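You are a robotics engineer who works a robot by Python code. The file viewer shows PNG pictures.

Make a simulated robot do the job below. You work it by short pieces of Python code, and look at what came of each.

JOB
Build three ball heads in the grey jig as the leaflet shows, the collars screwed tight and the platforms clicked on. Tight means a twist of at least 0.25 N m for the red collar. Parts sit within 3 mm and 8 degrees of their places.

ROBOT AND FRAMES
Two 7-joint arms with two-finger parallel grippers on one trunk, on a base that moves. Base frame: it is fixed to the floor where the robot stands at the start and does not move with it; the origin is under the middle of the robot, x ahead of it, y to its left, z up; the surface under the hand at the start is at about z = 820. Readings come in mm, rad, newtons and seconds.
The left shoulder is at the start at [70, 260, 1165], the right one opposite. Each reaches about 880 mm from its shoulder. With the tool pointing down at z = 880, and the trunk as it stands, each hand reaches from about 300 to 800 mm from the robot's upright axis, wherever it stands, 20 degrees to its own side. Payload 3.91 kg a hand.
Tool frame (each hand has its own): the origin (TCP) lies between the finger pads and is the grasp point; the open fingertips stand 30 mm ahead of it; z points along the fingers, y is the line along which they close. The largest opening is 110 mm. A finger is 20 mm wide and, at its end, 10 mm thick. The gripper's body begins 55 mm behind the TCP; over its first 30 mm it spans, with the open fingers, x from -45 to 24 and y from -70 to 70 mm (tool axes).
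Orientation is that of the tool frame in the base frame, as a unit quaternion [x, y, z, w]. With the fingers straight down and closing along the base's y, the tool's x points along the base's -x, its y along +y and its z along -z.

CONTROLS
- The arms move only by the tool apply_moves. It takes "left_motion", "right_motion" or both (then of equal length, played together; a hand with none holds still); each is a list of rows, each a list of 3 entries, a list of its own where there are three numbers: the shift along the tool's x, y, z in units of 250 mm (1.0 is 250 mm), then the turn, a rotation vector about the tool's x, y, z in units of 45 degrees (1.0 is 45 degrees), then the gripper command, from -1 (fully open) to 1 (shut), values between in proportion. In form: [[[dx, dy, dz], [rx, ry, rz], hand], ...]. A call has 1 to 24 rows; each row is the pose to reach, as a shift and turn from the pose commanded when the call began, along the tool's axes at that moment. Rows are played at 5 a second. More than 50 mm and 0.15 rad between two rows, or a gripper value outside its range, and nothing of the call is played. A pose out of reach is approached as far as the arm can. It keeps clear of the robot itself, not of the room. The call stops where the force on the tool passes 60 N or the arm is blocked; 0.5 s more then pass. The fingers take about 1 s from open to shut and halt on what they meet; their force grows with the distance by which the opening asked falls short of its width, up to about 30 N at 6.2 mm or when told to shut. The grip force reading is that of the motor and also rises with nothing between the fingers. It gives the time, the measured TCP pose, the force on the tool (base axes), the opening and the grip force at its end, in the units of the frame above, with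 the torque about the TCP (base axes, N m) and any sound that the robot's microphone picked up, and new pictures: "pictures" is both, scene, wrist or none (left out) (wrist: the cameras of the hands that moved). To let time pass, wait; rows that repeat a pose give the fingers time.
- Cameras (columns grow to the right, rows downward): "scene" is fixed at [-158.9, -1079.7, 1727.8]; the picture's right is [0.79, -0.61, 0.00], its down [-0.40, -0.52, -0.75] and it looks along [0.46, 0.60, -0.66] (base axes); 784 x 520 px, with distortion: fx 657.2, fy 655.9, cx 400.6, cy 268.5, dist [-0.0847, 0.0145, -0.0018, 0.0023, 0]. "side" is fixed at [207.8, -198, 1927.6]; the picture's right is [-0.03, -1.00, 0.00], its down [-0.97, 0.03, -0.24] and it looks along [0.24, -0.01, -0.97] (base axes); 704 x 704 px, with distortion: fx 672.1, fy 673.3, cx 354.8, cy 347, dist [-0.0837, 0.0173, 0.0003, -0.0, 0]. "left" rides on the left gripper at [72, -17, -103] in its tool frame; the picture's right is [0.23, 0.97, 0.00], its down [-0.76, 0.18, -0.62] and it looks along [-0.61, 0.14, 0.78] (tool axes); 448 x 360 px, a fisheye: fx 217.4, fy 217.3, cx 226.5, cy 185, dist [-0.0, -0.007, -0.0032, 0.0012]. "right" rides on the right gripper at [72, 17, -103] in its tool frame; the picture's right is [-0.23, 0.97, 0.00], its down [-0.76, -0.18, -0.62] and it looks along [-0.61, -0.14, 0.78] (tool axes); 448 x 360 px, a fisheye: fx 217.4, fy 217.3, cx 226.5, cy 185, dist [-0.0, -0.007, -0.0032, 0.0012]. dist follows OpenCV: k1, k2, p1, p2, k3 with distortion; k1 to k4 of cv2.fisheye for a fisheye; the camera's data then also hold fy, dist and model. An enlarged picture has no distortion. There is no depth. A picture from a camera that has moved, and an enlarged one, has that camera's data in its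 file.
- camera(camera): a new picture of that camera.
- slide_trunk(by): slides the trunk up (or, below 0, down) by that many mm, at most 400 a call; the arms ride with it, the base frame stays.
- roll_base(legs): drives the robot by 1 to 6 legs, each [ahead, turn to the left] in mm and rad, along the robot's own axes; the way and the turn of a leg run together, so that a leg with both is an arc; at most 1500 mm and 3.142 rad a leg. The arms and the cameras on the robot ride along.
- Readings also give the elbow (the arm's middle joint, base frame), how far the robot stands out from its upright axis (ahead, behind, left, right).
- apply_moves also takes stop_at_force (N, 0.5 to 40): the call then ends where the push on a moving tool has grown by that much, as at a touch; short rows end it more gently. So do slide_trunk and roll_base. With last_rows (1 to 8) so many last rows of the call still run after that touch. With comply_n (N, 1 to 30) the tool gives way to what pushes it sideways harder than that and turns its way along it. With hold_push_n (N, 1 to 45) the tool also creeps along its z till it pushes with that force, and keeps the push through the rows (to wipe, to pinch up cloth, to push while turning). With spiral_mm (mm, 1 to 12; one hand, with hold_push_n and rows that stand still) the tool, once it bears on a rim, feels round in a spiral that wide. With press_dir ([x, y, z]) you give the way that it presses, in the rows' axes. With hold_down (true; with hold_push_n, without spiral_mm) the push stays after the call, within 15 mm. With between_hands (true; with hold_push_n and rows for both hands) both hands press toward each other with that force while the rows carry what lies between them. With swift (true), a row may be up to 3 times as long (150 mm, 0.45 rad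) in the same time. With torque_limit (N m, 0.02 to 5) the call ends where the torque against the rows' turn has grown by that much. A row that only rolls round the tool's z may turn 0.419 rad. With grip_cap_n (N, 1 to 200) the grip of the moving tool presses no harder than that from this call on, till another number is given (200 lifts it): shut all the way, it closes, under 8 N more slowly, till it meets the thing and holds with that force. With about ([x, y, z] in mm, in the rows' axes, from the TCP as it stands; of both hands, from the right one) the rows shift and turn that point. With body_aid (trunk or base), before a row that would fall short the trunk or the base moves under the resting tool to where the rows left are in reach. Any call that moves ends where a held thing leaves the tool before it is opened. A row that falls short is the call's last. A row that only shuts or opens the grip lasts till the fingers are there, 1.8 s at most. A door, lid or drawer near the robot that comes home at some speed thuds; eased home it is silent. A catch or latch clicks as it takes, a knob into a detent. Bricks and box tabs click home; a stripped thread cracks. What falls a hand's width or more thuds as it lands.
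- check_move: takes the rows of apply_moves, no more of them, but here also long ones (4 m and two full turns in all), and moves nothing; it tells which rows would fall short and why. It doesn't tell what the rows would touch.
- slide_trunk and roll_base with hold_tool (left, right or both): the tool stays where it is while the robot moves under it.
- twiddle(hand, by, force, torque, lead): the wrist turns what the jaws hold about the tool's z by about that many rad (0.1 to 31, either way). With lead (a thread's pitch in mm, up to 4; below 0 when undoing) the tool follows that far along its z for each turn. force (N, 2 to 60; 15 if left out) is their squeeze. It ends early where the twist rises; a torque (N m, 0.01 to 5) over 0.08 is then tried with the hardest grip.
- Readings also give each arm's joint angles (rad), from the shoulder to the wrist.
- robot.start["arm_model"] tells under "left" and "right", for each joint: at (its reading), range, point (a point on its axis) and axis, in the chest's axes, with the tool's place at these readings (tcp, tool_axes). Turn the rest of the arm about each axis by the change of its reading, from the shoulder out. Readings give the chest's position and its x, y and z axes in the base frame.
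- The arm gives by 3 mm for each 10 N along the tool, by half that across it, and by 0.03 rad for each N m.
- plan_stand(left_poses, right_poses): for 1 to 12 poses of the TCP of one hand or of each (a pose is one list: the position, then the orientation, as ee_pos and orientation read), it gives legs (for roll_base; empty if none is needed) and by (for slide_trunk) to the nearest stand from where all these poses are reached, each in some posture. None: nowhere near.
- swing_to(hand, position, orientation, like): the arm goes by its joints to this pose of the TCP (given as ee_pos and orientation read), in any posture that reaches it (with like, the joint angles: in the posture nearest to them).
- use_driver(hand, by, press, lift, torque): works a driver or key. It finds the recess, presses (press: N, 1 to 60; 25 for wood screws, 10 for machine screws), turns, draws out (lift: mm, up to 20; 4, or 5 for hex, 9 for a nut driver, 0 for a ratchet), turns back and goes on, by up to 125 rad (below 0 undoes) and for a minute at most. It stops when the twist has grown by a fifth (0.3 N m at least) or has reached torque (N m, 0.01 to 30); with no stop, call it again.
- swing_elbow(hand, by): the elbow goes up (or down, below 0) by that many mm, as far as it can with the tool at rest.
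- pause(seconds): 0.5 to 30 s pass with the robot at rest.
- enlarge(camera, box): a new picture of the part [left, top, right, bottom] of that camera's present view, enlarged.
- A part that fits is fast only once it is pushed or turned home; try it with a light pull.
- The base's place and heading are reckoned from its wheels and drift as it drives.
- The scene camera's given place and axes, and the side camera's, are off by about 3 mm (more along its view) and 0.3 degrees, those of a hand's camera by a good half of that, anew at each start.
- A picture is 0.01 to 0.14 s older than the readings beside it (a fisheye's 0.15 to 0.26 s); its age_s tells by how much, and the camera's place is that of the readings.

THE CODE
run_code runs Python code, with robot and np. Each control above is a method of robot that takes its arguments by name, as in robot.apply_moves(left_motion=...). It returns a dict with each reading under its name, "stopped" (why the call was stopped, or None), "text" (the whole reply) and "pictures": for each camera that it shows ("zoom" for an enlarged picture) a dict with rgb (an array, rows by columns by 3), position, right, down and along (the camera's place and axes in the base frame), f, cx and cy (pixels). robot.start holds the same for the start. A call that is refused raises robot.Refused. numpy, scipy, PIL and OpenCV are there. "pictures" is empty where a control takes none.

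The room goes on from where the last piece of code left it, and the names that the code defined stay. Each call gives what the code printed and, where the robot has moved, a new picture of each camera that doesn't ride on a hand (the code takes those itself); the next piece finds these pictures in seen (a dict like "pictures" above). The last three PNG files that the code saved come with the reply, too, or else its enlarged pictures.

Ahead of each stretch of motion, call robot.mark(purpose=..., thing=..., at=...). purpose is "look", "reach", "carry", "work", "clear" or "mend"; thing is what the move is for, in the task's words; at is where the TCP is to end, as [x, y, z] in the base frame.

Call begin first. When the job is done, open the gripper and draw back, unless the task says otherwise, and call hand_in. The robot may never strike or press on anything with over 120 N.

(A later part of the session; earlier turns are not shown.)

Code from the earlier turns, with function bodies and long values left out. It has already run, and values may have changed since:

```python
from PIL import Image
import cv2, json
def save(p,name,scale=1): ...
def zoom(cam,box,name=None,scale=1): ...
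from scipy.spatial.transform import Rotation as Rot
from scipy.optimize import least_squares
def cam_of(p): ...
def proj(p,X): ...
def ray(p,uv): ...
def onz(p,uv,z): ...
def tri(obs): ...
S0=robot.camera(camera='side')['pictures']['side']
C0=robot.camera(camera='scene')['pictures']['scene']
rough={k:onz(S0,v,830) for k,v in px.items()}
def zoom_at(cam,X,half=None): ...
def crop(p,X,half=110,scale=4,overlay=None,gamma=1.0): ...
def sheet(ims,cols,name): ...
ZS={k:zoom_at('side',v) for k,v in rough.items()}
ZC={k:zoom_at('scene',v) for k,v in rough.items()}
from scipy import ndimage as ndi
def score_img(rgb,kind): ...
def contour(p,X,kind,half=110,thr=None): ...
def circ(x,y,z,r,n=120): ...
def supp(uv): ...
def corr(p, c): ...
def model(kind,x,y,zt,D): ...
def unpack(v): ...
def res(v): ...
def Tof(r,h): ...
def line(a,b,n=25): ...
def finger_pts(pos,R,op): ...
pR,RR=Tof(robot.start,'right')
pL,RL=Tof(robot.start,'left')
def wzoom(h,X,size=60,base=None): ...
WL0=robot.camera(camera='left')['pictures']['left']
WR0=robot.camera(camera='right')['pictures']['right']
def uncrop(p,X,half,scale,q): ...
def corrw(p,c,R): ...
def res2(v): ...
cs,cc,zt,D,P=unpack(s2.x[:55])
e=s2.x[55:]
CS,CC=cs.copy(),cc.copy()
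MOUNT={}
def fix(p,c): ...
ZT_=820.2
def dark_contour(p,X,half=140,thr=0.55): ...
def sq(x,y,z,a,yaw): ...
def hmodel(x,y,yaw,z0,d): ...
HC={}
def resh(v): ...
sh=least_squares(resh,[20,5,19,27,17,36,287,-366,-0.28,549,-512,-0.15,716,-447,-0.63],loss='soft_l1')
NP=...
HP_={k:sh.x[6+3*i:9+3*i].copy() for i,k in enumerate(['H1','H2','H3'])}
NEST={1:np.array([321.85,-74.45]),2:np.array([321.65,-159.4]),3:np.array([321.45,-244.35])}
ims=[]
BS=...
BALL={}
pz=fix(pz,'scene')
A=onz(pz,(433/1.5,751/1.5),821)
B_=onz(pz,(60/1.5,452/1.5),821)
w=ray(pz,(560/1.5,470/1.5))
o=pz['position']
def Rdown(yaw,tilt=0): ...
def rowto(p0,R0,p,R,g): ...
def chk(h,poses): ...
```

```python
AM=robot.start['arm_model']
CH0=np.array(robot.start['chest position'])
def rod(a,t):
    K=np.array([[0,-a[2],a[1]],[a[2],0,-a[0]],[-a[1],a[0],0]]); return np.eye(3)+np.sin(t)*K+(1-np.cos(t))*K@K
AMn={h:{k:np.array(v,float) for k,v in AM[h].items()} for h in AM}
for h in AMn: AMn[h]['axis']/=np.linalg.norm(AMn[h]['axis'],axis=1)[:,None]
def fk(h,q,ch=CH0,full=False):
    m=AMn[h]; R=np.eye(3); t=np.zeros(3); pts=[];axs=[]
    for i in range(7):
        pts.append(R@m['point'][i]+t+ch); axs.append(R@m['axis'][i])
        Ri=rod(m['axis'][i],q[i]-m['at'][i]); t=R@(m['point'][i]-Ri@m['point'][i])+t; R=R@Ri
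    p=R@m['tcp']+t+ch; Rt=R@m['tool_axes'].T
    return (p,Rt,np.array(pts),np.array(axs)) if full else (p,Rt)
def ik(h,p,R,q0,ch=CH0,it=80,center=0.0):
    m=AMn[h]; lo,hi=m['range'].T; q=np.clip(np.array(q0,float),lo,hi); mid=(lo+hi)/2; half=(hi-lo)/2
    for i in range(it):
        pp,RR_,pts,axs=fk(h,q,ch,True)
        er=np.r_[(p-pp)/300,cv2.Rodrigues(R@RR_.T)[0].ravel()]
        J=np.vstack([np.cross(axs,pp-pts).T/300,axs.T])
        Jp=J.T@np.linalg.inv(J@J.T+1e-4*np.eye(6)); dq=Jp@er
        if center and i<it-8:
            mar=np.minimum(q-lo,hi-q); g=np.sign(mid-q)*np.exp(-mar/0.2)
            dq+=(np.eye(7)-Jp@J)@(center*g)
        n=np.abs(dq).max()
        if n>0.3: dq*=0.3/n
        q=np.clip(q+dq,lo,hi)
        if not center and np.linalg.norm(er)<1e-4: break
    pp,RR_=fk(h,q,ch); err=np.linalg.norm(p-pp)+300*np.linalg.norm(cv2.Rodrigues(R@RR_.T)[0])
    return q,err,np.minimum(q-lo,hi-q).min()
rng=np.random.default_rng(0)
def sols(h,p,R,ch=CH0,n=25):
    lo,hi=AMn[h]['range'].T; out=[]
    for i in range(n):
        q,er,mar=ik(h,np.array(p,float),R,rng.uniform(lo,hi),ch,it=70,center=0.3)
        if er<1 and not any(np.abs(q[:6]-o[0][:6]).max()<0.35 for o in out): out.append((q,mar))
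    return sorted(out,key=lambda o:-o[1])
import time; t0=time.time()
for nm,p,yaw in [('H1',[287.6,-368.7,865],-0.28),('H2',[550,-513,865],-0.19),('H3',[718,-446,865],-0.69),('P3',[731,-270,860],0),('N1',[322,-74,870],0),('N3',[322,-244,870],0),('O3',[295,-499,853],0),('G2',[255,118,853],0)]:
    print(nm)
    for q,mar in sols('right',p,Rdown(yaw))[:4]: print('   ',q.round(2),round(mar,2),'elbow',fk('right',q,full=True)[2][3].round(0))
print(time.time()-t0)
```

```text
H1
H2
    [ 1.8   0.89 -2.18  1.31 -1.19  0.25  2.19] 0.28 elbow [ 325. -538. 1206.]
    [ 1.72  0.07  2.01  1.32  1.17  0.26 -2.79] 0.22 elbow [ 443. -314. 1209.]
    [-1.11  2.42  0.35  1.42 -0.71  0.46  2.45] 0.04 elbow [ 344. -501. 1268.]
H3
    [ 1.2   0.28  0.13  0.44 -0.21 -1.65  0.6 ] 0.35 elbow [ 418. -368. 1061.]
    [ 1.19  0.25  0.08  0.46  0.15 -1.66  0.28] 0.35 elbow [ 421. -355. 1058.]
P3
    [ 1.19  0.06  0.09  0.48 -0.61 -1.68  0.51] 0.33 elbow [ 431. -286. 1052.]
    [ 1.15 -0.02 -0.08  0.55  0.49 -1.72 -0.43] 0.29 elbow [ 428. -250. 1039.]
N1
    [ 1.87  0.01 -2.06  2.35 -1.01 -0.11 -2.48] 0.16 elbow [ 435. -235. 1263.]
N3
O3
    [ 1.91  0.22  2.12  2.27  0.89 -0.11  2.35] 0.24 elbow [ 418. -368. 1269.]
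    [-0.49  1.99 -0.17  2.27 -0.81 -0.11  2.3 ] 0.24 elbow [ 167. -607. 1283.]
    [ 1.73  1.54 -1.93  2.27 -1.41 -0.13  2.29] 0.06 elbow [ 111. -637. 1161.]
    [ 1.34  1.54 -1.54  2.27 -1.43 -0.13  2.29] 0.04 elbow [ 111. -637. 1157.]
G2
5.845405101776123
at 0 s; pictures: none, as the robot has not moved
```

```python
import copy
def ikfree(h,p,R,q0,ch=CH0,**k):
    m=AMn[h]; old=m['range'][6].copy(); m['range'][6]=[-20,20]
    try: return ik(h,np.array(p,float),R,q0,ch,**k)
    finally: m['range'][6]=old
TG={'H1':[288,-369,865],'H2':[550,-513,865],'H3':[718,-446,865],'H3u':[718,-446,920],'P3':[731,-270,860],'P3u':[731,-270,920],'G3':[704,-366,853],'N1':[322,-74,870],'N1u':[322,-74,960],'N3':[322,-244,870],'N3u':[322,-244,960],'O3':[295,-499,853],'B1':[457,-105,880],'Y1':[410,-11,853],'G1':[278,38,853],'G2':[255,118,853],'R1':[415,88,855],'R2':[318,156,855],'P1':[442,194,860]}
for fam,q0 in [('A',[1.8,0.4,-2.1,1.6,-1.1,0.1,2.5]),('B',[-0.5,2.2,0.2,1.8,-1.0,0.3,2.3])]:
  for dz in (-50,0,50,100):
    s_=''
    for k,p in TG.items():
        q,er,mar=ikfree('right',p,Rdown(0),q0,CH0+[0,0,dz],it=120,center=0.25)
        s_+=f"{k}:{mar:.2f} " if er<1 else f"{k}:X{er:.0f} "
    print(fam,dz,s_)
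for dz in (0,50):
  for k,p in TG.items():
    q,er,mar=ikfree('right',p,Rdown(0),[1.8,0.4,-2.1,1.6,-1.1,0.1,2.5],CH0+[0,0,dz],it=120,center=0.25)
    print(dz,k,q.round(2),round(er,1),round(mar,2),fk('right',q,CH0+[0,0,dz],True)[2][3].round(0))
```

```text
A -50 H1:X96 H2:0.23 H3:X248 H3u:X284 P3:X153 P3u:X180 G3:X17 N1:0.12 N1u:0.11 N3:X71 N3u:X77 O3:X69 B1:0.45 Y1:0.36 G1:0.12 G2:X45 R1:0.13 R2:X54 P1:X126 
A 0 H1:X55 H2:0.28 H3:X241 H3u:X250 P3:X162 P3u:X155 G3:X21 N1:0.17 N1u:0.10 N3:X34 N3u:X83 O3:0.05 B1:0.44 Y1:0.35 G1:0.10 G2:X54 R1:0.12 R2:X63 P1:X137 
A 50 H1:0.01 H2:0.34 H3:X275 H3u:X241 P3:X204 P3u:X158 G3:X68 N1:0.24 N1u:0.13 N3:0.03 N3u:X65 O3:0.23 B1:0.43 Y1:0.35 G1:0.09 G2:X53 R1:0.12 R2:X66 P1:X152 
A 100 H1:0.13 H2:0.40 H3:X273 H3u:X266 P3:X292 P3u:X193 G3:X151 N1:0.34 N1u:0.18 N3:0.15 N3u:X24 O3:0.40 B1:0.42 Y1:0.35 G1:0.11 G2:X43 R1:0.11 R2:X63 P1:X173 
B -50 H1:X86 H2:0.15 H3:X252 H3u:X244 P3:X353 P3u:X350 G3:X250 N1:X273 N1u:X210 N3:X77 N3u:X78 O3:0.19 B1:X202 Y1:X357 G1:X503 G2:X646 R1:X507 R2:X640 P1:X665 
B 0 H1:X41 H2:0.05 H3:X287 H3u:X249 P3:X376 P3u:X351 G3:X282 N1:X321 N1u:X241 N3:X71 N3u:X83 O3:0.24 B1:X238 Y1:X397 G1:X567 G2:X723 R1:X542 R2:X685 P1:X695 
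B 50 H1:0.03 H2:X49 H3:X338 H3u:X282 P3:X413 P3u:X370 G3:X330 N1:X378 N1u:X282 N3:X119 N3u:X73 O3:0.32 B1:X285 Y1:X445 G1:X645 G2:X847 R1:X585 R2:X740 P1:X732 
B 100 H1:X81 H2:X145 H3:X399 H3u:X333 P3:X460 P3u:X404 G3:X389 N1:X441 N1u:X332 N3:X199 N3u:X77 O3:0.11 B1:X340 Y1:X499 G1:X761 G2:X1044 R1:X634 R2:X812 P1:X775 
0 H1 [ 1.93  1.1  -2.28  2.51 -1.23 -0.24  2.97] 54.6 0.0 [ 256. -587. 1214.]
0 H2 [ 1.8   0.89 -2.19  1.31 -1.19  0.25  2.  ] 0.0 0.28 [ 325. -537. 1207.]
0 H3 [ 1.59  0.25 -2.57  0.31 -0.54  1.23  2.38] 241.3 0.0 [ 441. -338. 1145.]
0 H3u [ 1.72  0.25 -2.57  0.4  -0.68  1.25  2.27] 250.4 0.0 [ 440. -336. 1193.]
0 P3 [ 1.6  -0.   -2.57  0.4  -0.73  1.09  2.48] 162.0 0.0 [ 448. -241. 1151.]
0 P3u [ 1.72 -0.   -2.57  0.47 -0.84  1.12  2.41] 154.7 0.0 [ 448. -243. 1196.]
0 G3 [ 1.59  0.18 -2.57  0.44 -0.99  0.9   2.11] 21.3 0.0 [ 445. -310. 1147.]
0 N1 [ 1.87  0.01 -2.07  2.35 -1.01 -0.11  3.81] 0.0 0.17 [ 435. -234. 1263.]
0 N1u [ 2.15  0.06 -1.97  2.41 -0.92  0.15  3.85] 0.0 0.1 [ 394. -255. 1362.]
0 N3 [ 1.89  0.54 -2.23  2.51 -1.06 -0.24  3.44] 34.1 0.0 [ 395. -434. 1253.]
0 N3u [ 2.22  0.58 -2.19  2.51 -1.    0.08  3.48] 83.5 0.0 [ 343. -446. 1351.]
0 O3 [ 1.7   1.54 -1.9   2.27 -1.41 -0.13  2.29] 0.0 0.05 [ 111. -637. 1160.]
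0 B1 [ 1.87  0.2  -2.1   1.96 -1.03  0.11  3.28] 0.0 0.44 [ 433. -309. 1263.]
0 Y1 [ 1.8  -0.05 -2.05  1.91 -1.04  0.06  3.5 ] 0.0 0.35 [ 439. -213. 1237.]
0 G1 [ 1.77 -0.3  -1.93  2.14 -1.12 -0.06  3.97] 0.0 0.1 [ 417. -119. 1224.]
0 G2 [ 1.69 -0.4  -1.82  1.9  -1.25 -0.    3.94] 54.2 0.0 [ 405.  -84. 1196.]
0 R1 [ 1.76 -0.28 -1.98  1.6  -1.1   0.17  3.46] 0.0 0.12 [ 421. -128. 1220.]
0 R2 [ 1.69 -0.4  -1.84  1.62 -1.24  0.09  3.67] 63.1 0.0 [ 405.  -84. 1197.]
0 P1 [ 1.69 -0.4  -1.96  1.04 -1.22  0.31  3.21] 137.1 0.0 [ 406.  -85. 1194.]
50 H1 [ 1.69  1.1  -2.21  2.5  -1.19 -0.39  2.88] 0.0 0.01 [ 264. -585. 1219.]
50 H2 [ 1.66  0.88 -2.12  1.25 -1.13  0.2   1.97] 0.0 0.34 [ 331. -535. 1222.]
50 H3 [ 1.45  0.28 -2.57  0.17 -0.13  1.28  2.73] 275.4 0.0 [ 432. -348. 1146.]
50 H3u [ 1.6   0.25 -2.57  0.32 -0.56  1.23  2.36] 240.8 0.0 [ 441. -337. 1200.]
50 P3 [ 1.5  -0.01 -2.57  0.32 -0.55  1.12  2.63] 203.9 0.0 [ 445. -240. 1163.]
50 P3u [ 1.62 -0.   -2.57  0.41 -0.76  1.1   2.46] 157.6 0.0 [ 449. -242. 1208.]
50 G3 [ 1.49  0.16 -2.57  0.37 -0.83  0.94  2.22] 67.6 0.0 [ 443. -302. 1159.]
50 N1 [ 1.72  0.   -2.11  2.28 -1.05 -0.22  3.75] 0.0 0.24 [ 446. -233. 1254.]
50 N1u [ 2.    0.02 -2.02  2.39 -0.97 -0.    3.83] 0.0 0.13 [ 420. -241. 1360.]
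50 N3 [ 1.71  0.55 -2.22  2.48 -1.1  -0.36  3.37] 0.0 0.03 [ 404. -437. 1243.]
50 N3u [ 2.04  0.55 -2.22  2.51 -1.03 -0.11  3.47] 65.4 0.0 [ 377. -437. 1350.]
50 O3 [ 1.47  1.5  -1.88  2.19 -1.23 -0.24  2.21] 0.0 0.23 [ 123. -635. 1200.]
50 B1 [ 1.75  0.2  -2.11  1.9  -1.04  0.01  3.23] 0.0 0.43 [ 443. -307. 1265.]
50 Y1 [ 1.66 -0.06 -2.07  1.84 -1.06 -0.04  3.43] 0.0 0.35 [ 446. -211. 1235.]
50 G1 [ 1.61 -0.31 -2.    2.06 -1.16 -0.17  3.9 ] 0.0 0.09 [ 422. -119. 1216.]
50 G2 [ 1.5  -0.4  -1.89  1.82 -1.31 -0.13  3.86] 52.6 0.0 [ 405.  -85. 1182.]
50 R1 [ 1.62 -0.29 -2.    1.53 -1.13  0.07  3.39] 0.0 0.12 [ 425. -126. 1219.]
50 R2 [ 1.52 -0.4  -1.88  1.53 -1.28 -0.03  3.59] 65.6 0.0 [ 405.  -85. 1188.]
50 P1 [ 1.54 -0.4  -1.96  0.94 -1.25  0.19  3.12] 151.6 0.0 [ 406.  -85. 1192.]
at 0 s; pictures: none, as the robot has not moved
```

```python
from scipy.optimize import minimize
def best(h,p,q0,ch=CH0,zax=(0,0,-1),q3rng=None):
    m=AMn[h]; lo,hi=m['range'][:6].T.copy(); p=np.array(p,float)
    def eq(v):
        pp,R=fk(h,np.r_[v[:6],0],ch); return np.r_[(pp-p)/300,R[0,2]-zax[0],R[1,2]-zax[1]]
    b=[(None,None)]*7; b[3]=(0.0,3.0)
    if q3rng: b[2]=q3rng
    r=minimize(lambda v:-v[6],np.r_[q0[:6],0],jac=lambda v:np.r_[np.zeros(6),-1],method='SLSQP',bounds=b,constraints=[{'type':'eq','fun':eq},{'type':'ineq','fun':lambda v:np.r_[v[:6]-lo-v[6],hi-v[:6]-v[6]]}],options={'maxiter':60})
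    ok=np.abs(eq(r.x)).max()<2e-3 and fk(h,np.r_[r.x[:6],0],ch)[1][2,2]<0
    return r.x[:6],(r.x[6] if ok else -9)
TGR={'H1':[288,-369,865],'H2':[550,-513,865],'H3':[718,-446,865],'P3':[731,-270,860],'G3':[704,-366,853],'N1':[322,-74,870],'N2':[322,-159,890],'N3':[322,-244,870],'N3u':[322,-244,925],'O3':[295,-499,853]}
for fam,q0,rg in [('A',[1.7,0.4,-2.1,1.2,-1.1,0.1],(-3,-1.2)),('A+',[1.7,0.2,2.1,1.2,1.1,0.1],(1.2,3)),('C',[1.2,0.3,-0.5,0.6,-0.8,-1.3],(-1.2,1.2))]:
  for dz in (-100,-50,0,50,100,150):
    print(fam,dz,' '.join(f"{k}:{best('right',p,q0,CH0+[0,0,dz],q3rng=rg)[1]:.2f}" for k,p in TGR.items()))
TGL={'N1':[322,-74,870],'N2':[322,-159,890],'N3':[322,-244,870],'N3u':[322,-244,950],'B1':[457,-105,880],'B3':[457,-215,880],'Y1':[410,-11,853],'G1':[278,38,853],'G2':[255,118,853],'R1':[415,88,855],'R2':[318,156,855],'P1':[442,194,860],'H1':[288,-369,865],'Y2':[460,-326,853]}
for dz in (-50,0,50,100,150):
    print('L',dz,' '.join(f"{k}:{best('left',p,[1.9,0,-2.05,1.6,-1,0.3],CH0+[0,0,dz],q3rng=(-3,-1.2))[1]:.2f}" for k,p in TGL.items()))
for dz in (-50,0,50,100,150):
    print('L+',dz,' '.join(f"{k}:{best('left',p,[1.9,0,2.05,1.6,1,0.3],CH0+[0,0,dz],q3rng=(1.2,3))[1]:.2f}" for k,p in TGL.items()))
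```

```text
A -100 H1:-0.25 H2:0.20 H3:-9.00 P3:-0.29 G3:-0.09 N1:0.11 N2:-0.03 N3:-0.10 N3u:-9.00 O3:-1.12
A -50 H1:-9.00 H2:0.26 H3:-0.43 P3:-0.26 G3:-0.03 N1:0.13 N2:-0.02 N3:-0.08 N3u:-9.00 O3:-9.00
A 0 H1:-9.00 H2:0.32 H3:-0.43 P3:-0.28 G3:-0.04 N1:0.17 N2:0.01 N3:-0.03 N3u:-9.00 O3:-9.00
A 50 H1:-9.00 H2:0.38 H3:-9.00 P3:-0.37 G3:-0.12 N1:0.24 N2:0.07 N3:0.05 N3u:-0.04 O3:-9.00
A 100 H1:0.13 H2:0.44 H3:-9.00 P3:-9.00 G3:-0.28 N1:-0.20 N2:0.10 N3:0.15 N3u:0.04 O3:0.42
A 150 H1:0.27 H2:0.50 H3:-9.00 P3:-9.00 G3:-9.00 N1:-2.07 N2:-9.00 N3:0.28 N3u:0.14 O3:-0.41
A+ -100 H1:-14.21 H2:0.43 H3:-0.36 P3:-0.28 G3:-0.02 N1:-9.00 N2:-9.00 N3:-0.10 N3u:-0.41 O3:0.17
A+ -50 H1:-0.09 H2:0.43 H3:-0.37 P3:-0.25 G3:0.01 N1:-0.65 N2:-9.00 N3:-0.08 N3u:-0.10 O3:0.19
A+ 0 H1:-0.04 H2:0.43 H3:-9.00 P3:-0.28 G3:-0.03 N1:-9.00 N2:-9.00 N3:-9.00 N3u:-0.37 O3:0.24
A+ 50 H1:0.03 H2:0.43 H3:-9.00 P3:-0.38 G3:-0.14 N1:-0.94 N2:-9.00 N3:-0.08 N3u:-9.00 O3:0.32
A+ 100 H1:0.14 H2:0.43 H3:-9.00 P3:-9.00 G3:-0.34 N1:-0.55 N2:-9.00 N3:-0.08 N3u:-9.00 O3:0.40
A+ 150 H1:0.24 H2:0.43 H3:-9.00 P3:-9.00 G3:-9.00 N1:-0.47 N2:-2.99 N3:-0.08 N3u:-0.36 O3:0.38
C -100 H1:-18.14 H2:-0.41 H3:0.26 P3:0.24 G3:0.20 N1:-9.00 N2:-3.75 N3:-9.00 N3u:-3.67 O3:-9.00
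C -50 H1:-9.00 H2:-0.31 H3:0.31 P3:0.30 G3:0.29 N1:-9.00 N2:-3.84 N3:-4.41 N3u:-9.00 O3:-9.00
C 0 H1:-588.24 H2:-0.20 H3:0.37 P3:0.37 G3:0.37 N1:-7.19 N2:-1.66 N3:-3.71 N3u:-3.73 O3:-9.00
C 50 H1:-11.06 H2:-0.10 H3:-9.00 P3:0.43 G3:0.43 N1:-4.48 N2:-24.97 N3:-9.00 N3u:-3.71 O3:-101.91
C 100 H1:-0.75 H2:0.01 H3:-9.00 P3:-9.00 G3:0.48 N1:-4.67 N2:-9.00 N3:-3.63 N3u:-6.76 O3:-13.14
C 150 H1:-0.87 H2:0.21 H3:-9.00 P3:-9.00 G3:-9.00 N1:-9.00 N2:-9.00 N3:-3.52 N3u:-3.64 O3:-9.00
L -50 N1:0.14 N2:-0.05 N3:-0.30 N3u:-0.27 B1:0.12 B3:-0.27 Y1:0.33 G1:0.11 G2:-0.11 R1:0.41 R2:-0.01 P1:0.37 H1:-0.77 Y2:-9.00
L 0 N1:0.13 N2:-0.06 N3:-0.31 N3u:-0.30 B1:0.11 B3:-0.29 Y1:0.32 G1:0.16 G2:-0.05 R1:0.45 R2:0.05 P1:0.42 H1:-0.82 Y2:-9.00
L 50 N1:0.12 N2:-0.06 N3:-0.32 N3u:-0.31 B1:0.11 B3:-0.32 Y1:0.31 G1:0.24 G2:0.03 R1:0.44 R2:0.12 P1:0.42 H1:-9.00 Y2:-9.00
L 100 N1:0.13 N2:-0.06 N3:-0.32 N3u:-0.31 B1:0.10 B3:-0.36 Y1:0.31 G1:0.28 G2:0.14 R1:0.43 R2:0.23 P1:0.43 H1:-9.00 Y2:-9.00
L 150 N1:0.14 N2:-0.05 N3:-0.30 N3u:-0.32 B1:0.09 B3:-0.41 Y1:0.31 G1:0.30 G2:0.28 R1:0.44 R2:0.36 P1:0.45 H1:-9.00 Y2:-9.00
L+ -50 N1:-1.19 N2:-131.45 N3:-0.99 N3u:-2.50 B1:-0.57 B3:-0.39 Y1:-0.91 G1:-1.13 G2:-0.63 R1:-0.38 R2:-0.34 P1:-0.16 H1:-9.00 Y2:-9.00
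L+ 0 N1:-2.45 N2:-1.19 N3:-1.09 N3u:-0.96 B1:-0.81 B3:-0.41 Y1:-0.90 G1:-1.06 G2:-9.00 R1:-0.38 R2:-0.34 P1:-0.16 H1:-9.00 Y2:-9.00
L+ 50 N1:-1.94 N2:-1.18 N3:-1.52 N3u:-1.10 B1:-0.80 B3:-0.64 Y1:-4.66 G1:-1.08 G2:-0.91 R1:-0.36 R2:-1.85 P1:-0.15 H1:-0.83 Y2:-9.00
L+ 100 N1:-1.73 N2:-9.00 N3:-9.00 N3u:-1.08 B1:-0.76 B3:-0.54 Y1:-1.71 G1:-1.68 G2:-0.52 R1:-0.34 R2:-2.10 P1:-0.14 H1:-9.00 Y2:-9.00
L+ 150 N1:-1.58 N2:-1.91 N3:-1.65 N3u:-1.05 B1:-0.71 B3:-0.50 Y1:-1.61 G1:-0.68 G2:-0.85 R1:-0.31 R2:-1.70 P1:-0.12 H1:-9.00 Y2:-9.00
at 0 s; pictures: none, as the robot has not moved
```

```python
Sx=fix(S0,'side'); Cx=fix(C0,'scene')
print('far edge',onz(Sx,(450,173),820),onz(Sx,(553,172),820),'front',onz(Sx,(450,512),820),onz(Sx,(585,506),820))
print('leaflet2 bottom-left',onz(Cx,(633,427),820),onz(Sx,(680,202),820))
o=Cx['position']; w=ray(Cx,(735,273)); yy=onz(Cx,(633,427),820)[1]; print('leaflet2 top',o+w*(yy-o[1])/w[1])
qB=np.array(robot.start['right_joint angles'])
def sim(h,qa,qb,ch=CH0,n=9):
    for t in np.linspace(0,1,n):
        q=qa+(qb-qa)*t; p,R,pts,_=fk(h,q,ch,True)
        print(f"{t:.2f}",'tcp',p.round(0),'z',R[:,2].round(2),'cam',(p+R@[90,17,-103]).round(0),'j6',pts[5].round(0),'elb',pts[3].round(0))
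yawH3=np.pi/2-0.694
for tgt in ([700,-446,960],[660,-446,1000]):
  for q3 in (-0.6,-0.3,0):
    q6,m=best('right',tgt,[1.2,0.3,q3,0.6,-0.8,-1.3],q3rng=(q3-0.01,q3+0.01))
    q,er,mar=ik('right',np.array(tgt,float),Rdown(yawH3),np.r_[q6,0]); print(tgt,q3,q.round(2),round(er,2),round(mar,2))
q6,m=best('right',[700,-446,960],[1.2,0.3,-0.3,0.6,-0.8,-1.3],q3rng=(-0.31,-0.29))
qC,er,mar=ik('right',np.array([700,-446,960.]),Rdown(yawH3),np.r_[q6,0])
sim('right',qB,qC)
import inspect
print([m for m in dir(robot) if not m.startswith('_')])
```

```text
far edge [ 798.86438319 -389.86170646  820.        ] [ 797.81678677 -580.58227279  820.        ] front [ 199.59671373 -352.91510986  820.        ] [ 200.94292479 -574.61478445  820.        ]
leaflet2 bottom-left [ 544.4649205  -807.38016704  820.        ] [ 734.81836491 -812.4884536   820.        ]
leaflet2 top [ 699.47584458 -807.38016704 1082.27952237]
[700, -446, 960] -0.6 [ 1.53  0.39  0.01  0.03 -0.98 -1.57 -0.28] 0.02 0.0
[700, -446, 960] -0.3 [ 1.53  0.39  0.01  0.03 -0.98 -1.57 -0.28] 0.02 0.0
[700, -446, 960] 0 [ 1.51  0.39  0.04  0.07 -0.99 -1.59 -0.27] 0.0 0.03
[660, -446, 1000] -0.6 [ 1.57  0.43  0.27  0.03 -1.47 -1.84  0.22] 26.0 0.0
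[660, -446, 1000] -0.3 [ 1.57  0.43  0.27  0.03 -1.47 -1.85  0.22] 25.54 0.0
[660, -446, 1000] 0 [ 1.57  0.42  0.28  0.03 -1.47 -1.85  0.22] 24.91 0.0
0.00 tcp [ 401. -489. 1164.] z [-0.  0. -1.] cam [ 311. -472. 1268.] j6 [ 401. -489. 1354.] elb [ 146. -505. 1444.]
0.12 tcp [ 452. -598. 1217.] z [ 0.48 -0.02 -0.88] cam [ 323. -584. 1263.] j6 [ 361. -594. 1384.] elb [  90. -570. 1383.]
0.25 tcp [ 461. -723. 1239.] z [ 0.74 -0.16 -0.65] cam [ 326. -695. 1236.] j6 [ 320. -694. 1362.] elb [  66. -615. 1299.]
0.38 tcp [ 457. -831. 1198.] z [ 0.79 -0.33 -0.52] cam [ 331. -781. 1173.] j6 [ 307. -769. 1296.] elb [  80. -636. 1211.]
0.50 tcp [ 476. -881. 1102.] z [ 0.72 -0.41 -0.56] cam [ 356. -816. 1084.] j6 [ 339. -803. 1208.] elb [ 131. -633. 1138.]
0.62 tcp [ 534. -853.  995.] z [ 0.61 -0.35 -0.71] cam [ 412. -790. 1004.] j6 [ 418. -786. 1130.] elb [ 208. -606. 1093.]
0.75 tcp [ 614. -749.  924.] z [ 0.46 -0.18 -0.87] cam [ 487. -716.  968.] j6 [ 525. -715. 1089.] elb [ 294. -556. 1087.]
0.88 tcp [ 678. -600.  914.] z [ 0.25 -0.01 -0.97] cam [ 565. -616.  991.] j6 [ 630. -597. 1098.] elb [ 371. -486. 1119.]
1.00 tcp [ 700. -446.  960.] z [ 0. -0. -1.] cam [ 629. -504. 1063.] j6 [ 700. -446. 1150.] elb [ 421. -402. 1182.]
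['Refused', 'start']
at 0 s; pictures: none, as the robot has not moved
```

```python
def ikfix(h,p,R,q0,j,val,ch=CH0):
    m=AMn[h]; idx=[i for i in range(7) if i!=j]; p=np.array(p,float)
    def f(v):
        q=np.zeros(7); q[idx]=v; q[j]=val; pp,RR_=fk(h,q,ch)
        return np.r_[(pp-p)/300,cv2.Rodrigues(R@RR_.T)[0].ravel()]
    r=least_squares(f,np.array(q0,float)[idx],method='lm'); q=np.zeros(7); q[idx]=r.x; q[j]=val
    lo,hi=m['range'].T
    return q,np.linalg.norm(r.fun)*300,np.minimum(q-lo,hi-q)[:6].min()
def scan(h,p,R,ch,q0,vals,verbose=True):
    out=[]
    for v in vals:
        q,er,mar=ikfix(h,p,R,q0,2,v,ch)
        if er<0.5:
            q0=q; out.append((q,mar))
            if verbose: print('  ',q.round(2),round(mar,2),'elb',fk(h,q,ch,True)[2][3].round(0))
    return out
for nm,p,dz in [('H3',[718,-446,865],0),('H3up',[718,-446,910],0),('G3',[704,-366,855],100),('G3up',[690,-366,900],100),('P3',[731,-270,858],50)]:
    print(nm,dz); scan('right',p,Rdown(np.pi/2),CH0+[0,0,dz],[1.2,0.3,0.1,0.5,-0.3,-1.6,-1],np.arange(0.3,-2.5,-0.4))
def Rtilt(yaw,az,tilt):
    # tool z leans toward azimuth az by tilt
    return Rot.from_rotvec(tilt*np.array([np.sin(az),-np.cos(az),0])).as_matrix()@Rdown(yaw)
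for nm,p,az in [('H3',[718,-446,865],-0.28),('G3',[704,-366,855],-0.16),('P3',[731,-270,858],0.0),('P3',[731,-270,858],0.5)]:
  for dz in (0,100,150):
    s_=''
    for t in (0,10,15,20,25,30,35):
        o=scan('right',p,Rtilt(np.pi/2,az,np.radians(t)),CH0+[0,0,dz],[1.6,0.3,-2.5,0.8,-0.7,0.6,1],[-2.45,-2.35,-2.25,-2.1,-2.0],False)
        o=[x for x in o if x[0][5]>-0.6]
        s_+=f" {t}:{max([x[1] for x in o]) if o else -9:.2f}"
    print(nm,az,dz,s_)
```

```text
H3 0
H3up 0
G3 100
   [ 1.22  0.22 -0.1   0.04 -0.52 -1.23 -1.25] 0.01 elb [ 428. -338. 1168.]
G3up 100
   [ 1.2   0.28 -0.1   0.26 -1.08 -1.35 -0.73] 0.22 elb [ 420. -361. 1161.]
P3 50
H3 -0.28 0  0:-9.00 10:0.22 15:0.43 20:0.47 25:0.54 30:0.57 35:0.57
H3 -0.28 100  0:-9.00 10:-9.00 15:0.32 20:0.57 25:0.57 30:0.57 35:0.57
H3 -0.28 150  0:-9.00 10:-9.00 15:-9.00 20:0.42 25:0.57 30:0.57 35:0.57
G3 -0.16 0  0:-9.00 10:0.38 15:0.47 20:0.48 25:0.55 30:0.57 35:0.57
G3 -0.16 100  0:-9.00 10:0.47 15:0.56 20:0.57 25:0.57 30:0.57 35:0.57
G3 -0.16 150  0:-9.00 10:0.22 15:0.54 20:0.57 25:0.57 30:0.57 35:0.57
P3 0.0 0  0:-9.00 10:0.35 15:0.47 20:0.49 25:0.56 30:0.57 35:0.57
P3 0.0 100  0:-9.00 10:0.12 15:0.52 20:0.57 25:0.57 30:0.57 35:0.57
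P3 0.0 150  0:-9.00 10:-9.00 15:0.22 20:0.55 25:0.57 30:0.57 35:0.57
P3 0.5 0  0:-9.00 10:0.35 15:0.47 20:0.57 25:0.57 30:0.57 35:0.57
P3 0.5 100  0:-9.00 10:0.12 15:0.47 20:0.57 25:0.57 30:0.57 35:0.57
P3 0.5 150  0:-9.00 10:-9.00 15:0.12 20:0.47 25:0.57 30:0.57 35:0.57
at 0 s; pictures: none, as the robot has not moved
```

```python
CH=CH0+[0,0,140]
def bestA(h,p,R,ch,vals=np.arange(-2.45,-1.6,0.1)):
    o=scan(h,p,R,ch,[1.6,0.4,-2.3,1.5,-0.9,0.1,1],vals,False)
    o=[x for x in o if x[0][5]>-0.9 and x[0][3]>0]
    return max(o,key=lambda x:x[1]) if o else (np.zeros(7),-9)
for nm,p,R in [('N3u',[322,-244,940],Rdown(np.pi/2)),('N2u',[322,-159,940],Rdown(np.pi/2)),('N1u',[322,-74,940],Rdown(np.pi/2)),('H1u',[288,-369,920],Rdown(1.29)),('H2',[550,-513,865],Rdown(1.38)),('H2u',[550,-513,930],Rdown(1.38)),('H3',[712,-444,865],Rtilt(-0.28,-0.28,0.31)),('G3',[700,-366,855],Rtilt(-0.1,-0.1,0.14)),('G1',[278,38,855],Rdown(1.57)),('R1',[415,88,860],Rdown(1.57)),('Y3',[588,-430,853],Rdown(1.57)),('P2',[582,-292,858],Rdown(1.57))]:
    q,m=bestA('right',p,R,CH); print(nm,q.round(2),round(m,2))
for z in (930,1000):
    qA,m=bestA('right',[550,-513,z],Rdown(1.384),CH); print(qA.round(2)); sim('right',qB,qA,CH)
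```

```text
N3u [ 1.77  0.45 -2.45  2.43 -0.86 -0.43  1.74] 0.08
N2u [ 1.75  0.16 -2.35  2.37 -0.88 -0.37  2.  ] 0.14
N1u [ 1.6   0.04 -2.05  2.24 -1.17 -0.27  2.14] 0.28
H1u [ 1.71  1.02 -2.45  2.41 -0.96 -0.48  1.49] 0.1
H2 [ 1.42  0.81 -2.05  1.08 -1.    0.17  0.53] 0.47
H2u [ 1.62  0.86 -2.15  1.22 -1.06  0.21  0.6 ] 0.4
H3 [ 1.33  0.4  -2.05  0.47 -0.8   0.22  2.16] 0.44
G3 [ 1.34  0.22 -2.35  0.38 -0.81  0.54  2.21] 0.22
G1 [ 1.31 -0.26 -2.05  1.86 -1.24 -0.36  2.12] 0.15
R1 [ 1.28 -0.26 -1.85  1.29 -1.3  -0.21  1.55] 0.15
Y3 [ 1.4   0.63 -2.05  1.02 -1.    0.17  0.47] 0.47
P2 [ 1.44  0.47 -2.05  1.23 -1.02  0.06  0.81] 0.44
[ 1.62  0.86 -2.15  1.22 -1.06  0.21  0.59]
0.00 tcp [ 401. -489. 1304.] z [-0.  0. -1.] cam [ 311. -472. 1408.] j6 [ 401. -489. 1494.] elb [ 146. -505. 1584.]
0.12 tcp [ 368. -578. 1271.] z [ 0.12  0.11 -0.99] cam [ 267. -566. 1364.] j6 [ 345. -599. 1458.] elb [  87. -562. 1534.]
0.25 tcp [ 342. -631. 1199.] z [ 0.2   0.22 -0.95] cam [ 234. -629. 1285.] j6 [ 304. -673. 1380.] elb [  54. -604. 1464.]
0.38 tcp [ 336. -642. 1107.] z [ 0.22  0.32 -0.92] cam [ 225. -656. 1187.] j6 [ 294. -704. 1281.] elb [  52. -630. 1387.]
0.50 tcp [ 355. -617. 1017.] z [ 0.19  0.41 -0.89] cam [ 245. -653. 1093.] j6 [ 318. -694. 1187.] elb [  82. -639. 1317.]
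0.62 tcp [ 390. -572.  948.] z [ 0.12  0.44 -0.89] cam [ 290. -633. 1020.] j6 [ 368. -656. 1117.] elb [ 137. -631. 1268.]
0.75 tcp [ 434. -528.  907.] z [ 0.03  0.4  -0.92] cam [ 353. -611.  981.] j6 [ 429. -604. 1081.] elb [ 207. -609. 1247.]
0.88 tcp [ 487. -506.  898.] z [-0.03  0.25 -0.97] cam [ 430. -599.  982.] j6 [ 492. -553. 1082.] elb [ 277. -574. 1259.]
1.00 tcp [ 550. -513.  930.] z [-0.  0. -1.] cam [ 517. -598. 1033.] j6 [ 550. -513. 1120.] elb [ 336. -530. 1300.]
[ 1.82  0.88 -2.25  1.32 -1.13  0.27  0.64]
0.00 tcp [ 401. -489. 1304.] z [-0.  0. -1.] cam [ 311. -472. 1408.] j6 [ 401. -489. 1494.] elb [ 146. -505. 1584.]
0.12 tcp [ 362. -577. 1274.] z [ 0.12  0.12 -0.99] cam [ 262. -565. 1367.] j6 [ 339. -599. 1461.] elb [  81. -562. 1535.]
0.25 tcp [ 334. -625. 1203.] z [ 0.2   0.24 -0.95] cam [ 226. -624. 1289.] j6 [ 296. -670. 1384.] elb [  45. -604. 1463.]
0.38 tcp [ 331. -629. 1115.] z [ 0.22  0.36 -0.91] cam [ 220. -647. 1195.] j6 [ 290. -697. 1288.] elb [  45. -630. 1386.]
0.50 tcp [ 355. -598. 1034.] z [ 0.19  0.45 -0.87] cam [ 246. -641. 1107.] j6 [ 320. -684. 1200.] elb [  79. -639. 1319.]
0.62 tcp [ 396. -550.  977.] z [ 0.11  0.49 -0.87] cam [ 297. -619. 1045.] j6 [ 375. -644. 1141.] elb [ 138. -632. 1277.]
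0.75 tcp [ 443. -509.  949.] z [ 0.02  0.43 -0.9 ] cam [ 364. -599. 1018.] j6 [ 439. -592. 1120.] elb [ 209. -611. 1268.]
0.88 tcp [ 494. -494.  954.] z [-0.03  0.27 -0.96] cam [ 440. -591. 1035.] j6 [ 500. -545. 1136.] elb [ 277. -577. 1294.]
1.00 tcp [ 550. -513. 1000.] z [-0.  0. -1.] cam [ 517. -598. 1103.] j6 [ 550. -513. 1190.] elb [ 327. -535. 1351.]
at 0 s; pictures: none, as the robot has not moved
```

```python
ST=dict(robot.start); LOG=[]
def upd(r):
    for k,v in r.items():
        if k not in('pictures',): ST[k]=v
    LOG.append({k:v for k,v in r.items() if k!='pictures'}); return r
def pose(h): return Tof(ST,h)
def ypr(R):
    z=R[:,2]; return round(float(np.arctan2(-R[1,0],-R[0,0])),4),z[:2].round(4)
def show(h,r=None):
    p,R=pose(h)
    print(h,'t',ST['time_s'],'p',p,'yaw/lean',ypr(R),'F',ST[h+'_wrist_force'],'T',ST[h+'_torque'],'op',ST[h+'_opening'],'gf',ST[h+'_grasp_force'],'q',np.round(ST[h+'_joint angles'],2),'chest z',ST['chest position'][2],'stopped',ST['stopped'])
    if r is not None:
        extra=[l for l in r['text'].split('\n') if not any(l.startswith(x) for x in ('time_s','left_','right_','trunk travel','robot x','stands out','chest '))]
        if extra: print('  >>',' | '.join(extra))
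robot.mark(purpose='reach',thing='black housing',at=[550.4,-513.4,865])
r=upd(robot.slide_trunk(by=140)); print(r['text'])
yawH2=np.pi/2+HP_['H2'][2]+0.002
Rg=Rdown(yawH2); qA,m=bestA('right',[550.4,-513.4,965],Rg,np.array(ST['chest position']))
r=upd(robot.swing_to(hand='right',position=[550.4,-513.4,965],orientation=Rot.from_matrix(Rg).as_quat().tolist(),like=qA.tolist()))
print(r['text']); print(qA.round(2),yawH2); show('right',r)
```

```text
time_s: 2.3
left_ee_pos: [457.7, 2.2, 1306.8]
left_orientation: [0.0, 1.0, 0.0, -0.001]
left_wrist_force: [0.3, -0.5, 0.1]
left_torque: [0.0, -0.03, 0.01]
left_opening: 110.1
left_grasp_force: 0.0
left_joint angles: [2.501, -0.03, -2.033, 1.627, -1.007, 0.902, -3.012]
left_elbow: [304.1, 222.6, 1599.7]
right_ee_pos: [401.7, -490.2, 1304.1]
right_orientation: [0.0, 1.0, 0.0, 0.0]
right_wrist_force: [0.6, -0.3, 0.3]
right_torque: [0.02, 0.03, 0.02]
right_opening: 109.6
right_grasp_force: 0.0
right_joint angles: [-0.166, 2.421, 0.206, 1.866, -1.225, 0.777, 2.175]
right_elbow: [146.1, -504.2, 1583.1]
trunk travel left (down, up): [-815.0, 125.0]
robot x, y, heading: [-2.7, -0.1, 0.001]
stands out: [505.0, 284.0, 324.0, 586.0]
chest position: [1.5, 0.7, 1305.1]
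chest axes: [[1.0, 0.0, -0.0005], [0.0, 1.0, 0.0006], [0.0005, -0.0006, 1.0]]
time_s: 6.4
left_ee_pos: [457.4, 4.1, 1307.6]
left_orientation: [0.0, 1.0, 0.0, 0.0]
left_wrist_force: [-0.7, -0.9, -0.3]
left_torque: [0.04, -0.02, 0.02]
left_opening: 110.1
left_grasp_force: 0.0
left_joint angles: [2.498, -0.03, -2.032, 1.63, -1.007, 0.895, -3.009]
left_elbow: [307.3, 221.9, 1598.5]
right_ee_pos: [550.4, -514.2, 964.5]
right_orientation: [-0.64, 0.768, 0.001, 0.0]
right_wrist_force: [0.0, -0.9, 0.4]
right_torque: [0.02, -0.02, 0.01]
right_opening: 109.6
right_grasp_force: 0.1
right_joint angles: [1.656, 0.89, -2.07, 1.251, -1.173, 0.185, 0.565]
right_elbow: [330.6, -541.1, 1314.1]
trunk travel left (down, up): [-815.0, 125.0]
robot x, y, heading: [-2.7, -0.1, 0.001]
stands out: [622.0, 284.0, 325.0, 614.0]
chest position: [0.5, 0.4, 1307.7]
chest axes: [[1.0, 0.0, -0.0002], [0.0, 1.0, 0.0001], [0.0002, -0.0001, 1.0]]
[ 1.7   0.88 -2.15  1.27 -1.13  0.21  0.6 ] 1.3857963127399613
right t 6.4 p [ 550.4 -514.2  964.5] yaw/lean (1.3895, array([-0.0013,  0.0015])) F [0.0, -0.9, 0.4] T [0.02, -0.02, 0.01] op 109.6 gf 0.1 q [ 1.66  0.89 -2.07  1.25 -1.17  0.18  0.56] chest z 1307.7 stopped None
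at 6 s; pictures: scene, side
```

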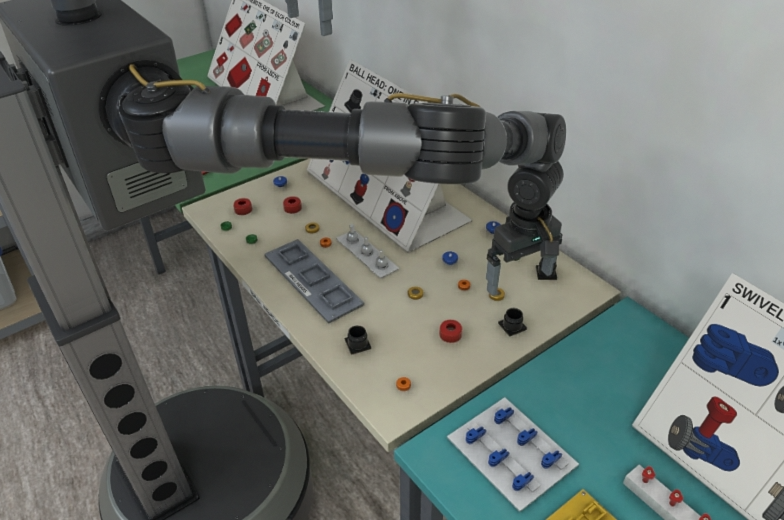

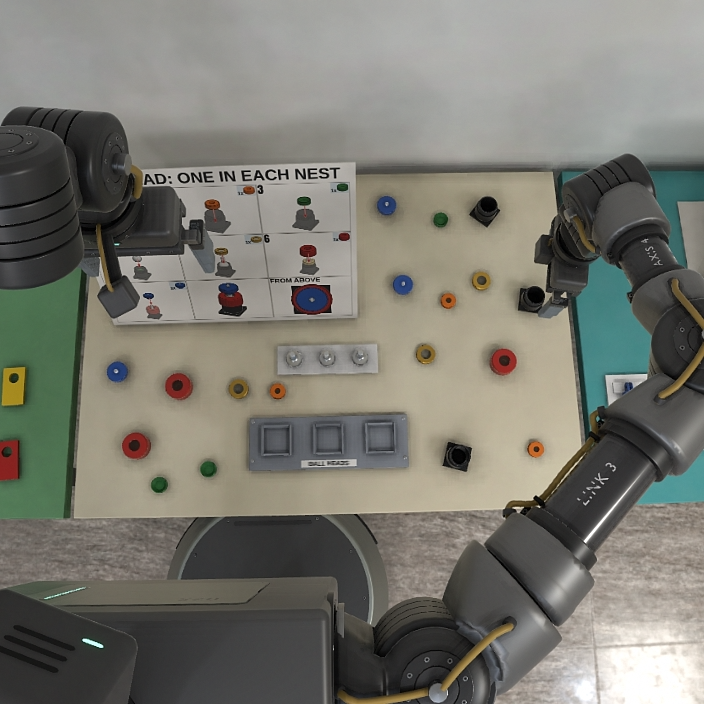

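```python
def wcam(h,p,pos,R):
    q=dict(p); m=MOUNT[h]; q['position']=pos+R@m['position']
    for n in ('right','down','along'): q[n]=R@m[n]
    return q
def wz(h,X,size=74,pos=None,R=None):
    if pos is None: pos,R=pose(h)
    b=wcam(h,WR0 if h=='right' else WL0,pos,R)
    return wzoom(h,X,size,b)
h='right'; pos,R=pose(h)
b=robot.camera(camera=h)['pictures'][h]; print(R.T@(b['position']-pos),R.T@b['right'],R.T@b['along']); save(b,'b.png',2)
PARTS={k:np.array(v) for k,v in P.items()}; DIM={k:np.array(v) for k,v in D.items()}; HD=np.array([19.75,6.0,18.35,26.3,16.25,36.3])
obs=[];ims=[]
for k in ['Y3','O2','P2','R3','G3','Y2']:
    X=np.r_[PARTS[k],827]; p=wz(h,X,60); q=wcam(h,p,pos,R)
    im=crop(q,X,150,1,overlay=[(model(k[0],*PARTS[k],ZT_,DIM)[::5],(255,255,255))])[0]; ims.append(im)
    try: obs.append((p,k,contour(q,X,k[0],half=160)))
    except Exception as ex: print(k,ex)
X=np.r_[HP_['H2'][:2],840]; pH=wz(h,X,74)
sheet(ims,3,'a.png')
Image.fromarray(crop(wcam(h,pH,pos,R),X,220,2,overlay=[(hmodel(*HP_['H2'],ZT_,HD)[:8],(255,0,0)),(hmodel(*HP_['H2'],ZT_,HD)[8::4],(255,0,0))],gamma=0.6)[0]).save('c.png')
```

```text
[  71.07424219   18.11090937 -102.06339725] [-0.22669112  0.97394934 -0.00241283] [-0.60707226 -0.13931329  0.78226496]
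P2 'NoneType' object is not subscriptable
at 6 s; pictures: b.png, a.png, c.png
```

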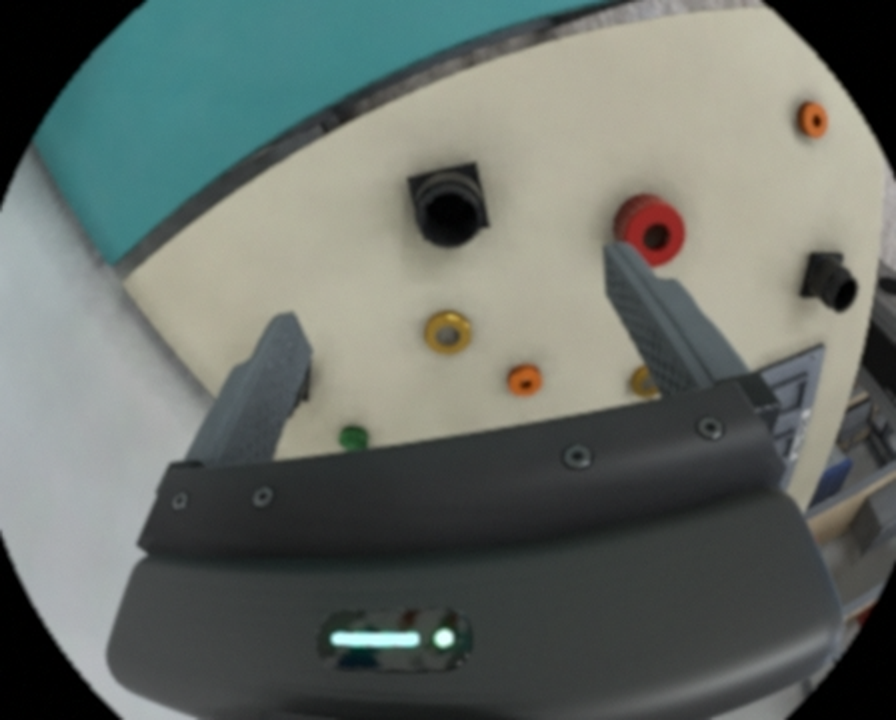

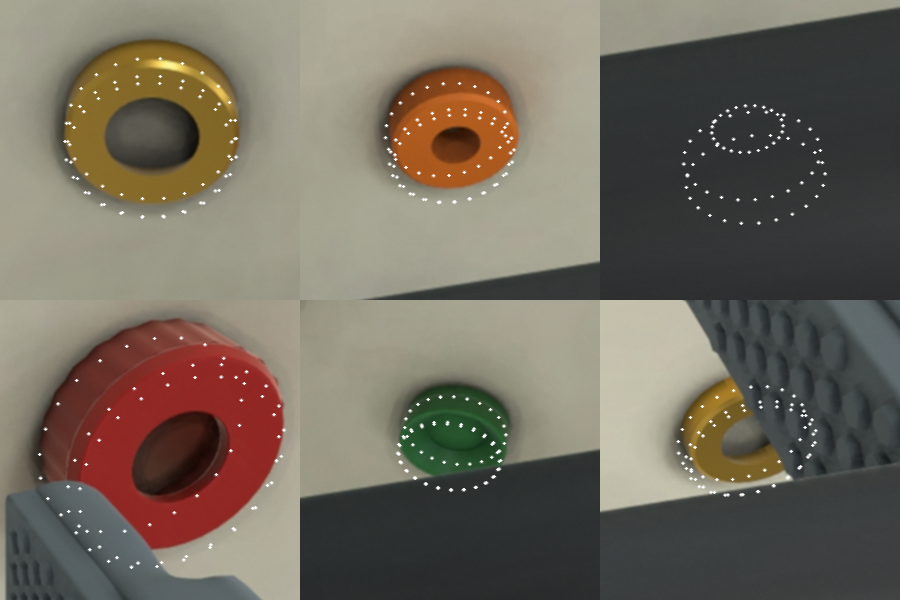

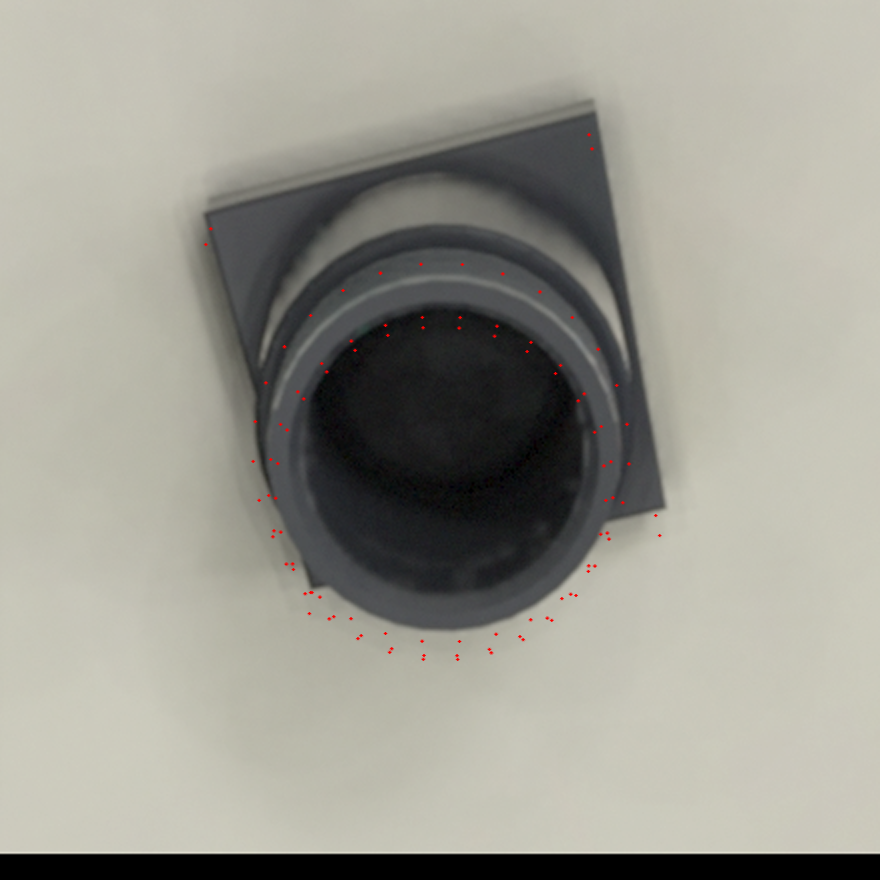

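```python
def pad_pts(pos,R,op,hw=9.75,ey=0.8):
    L=[]
    for s in (1,-1):
        y0=s*(op/2+ey)
        L+= [line([-hw,y0,30],[hw,y0,30],9),line([hw,y0,30],[hw,y0,5],9),line([-hw,y0,30],[-hw,y0,5],9)]
    return np.vstack(L)@R.T+pos
pos,R=pose('right'); f=pad_pts(pos,R,110)
ims=[];Z1={}
for c in ('side','scene'):
    for s_ in (1,-1):
        X=pos+R@np.array([0,s_*57,22]); p=zoom_at(c,X); Z1[(c,s_)]=(p,X)
        ims.append(crop(fix(p,c),X,80,4,overlay=[(f,(255,0,0))],gamma=0.7)[0])
sheet(ims,2,'a.png')
ims=[]
for s_ in (-1,1):
    X=pos+R@np.array([0,s_*55,24]); p=wz('right',X,74)
    ims.append(crop(wcam('right',p,pos,R),X,165,2,overlay=[(f,(255,0,0))],gamma=0.7)[0])
sheet(ims,2,'b.png')
zoom('side',[50,160,210,320],'c.png',1.5)
```

```text
at 6 s; pictures: a.png, b.png, c.png
```

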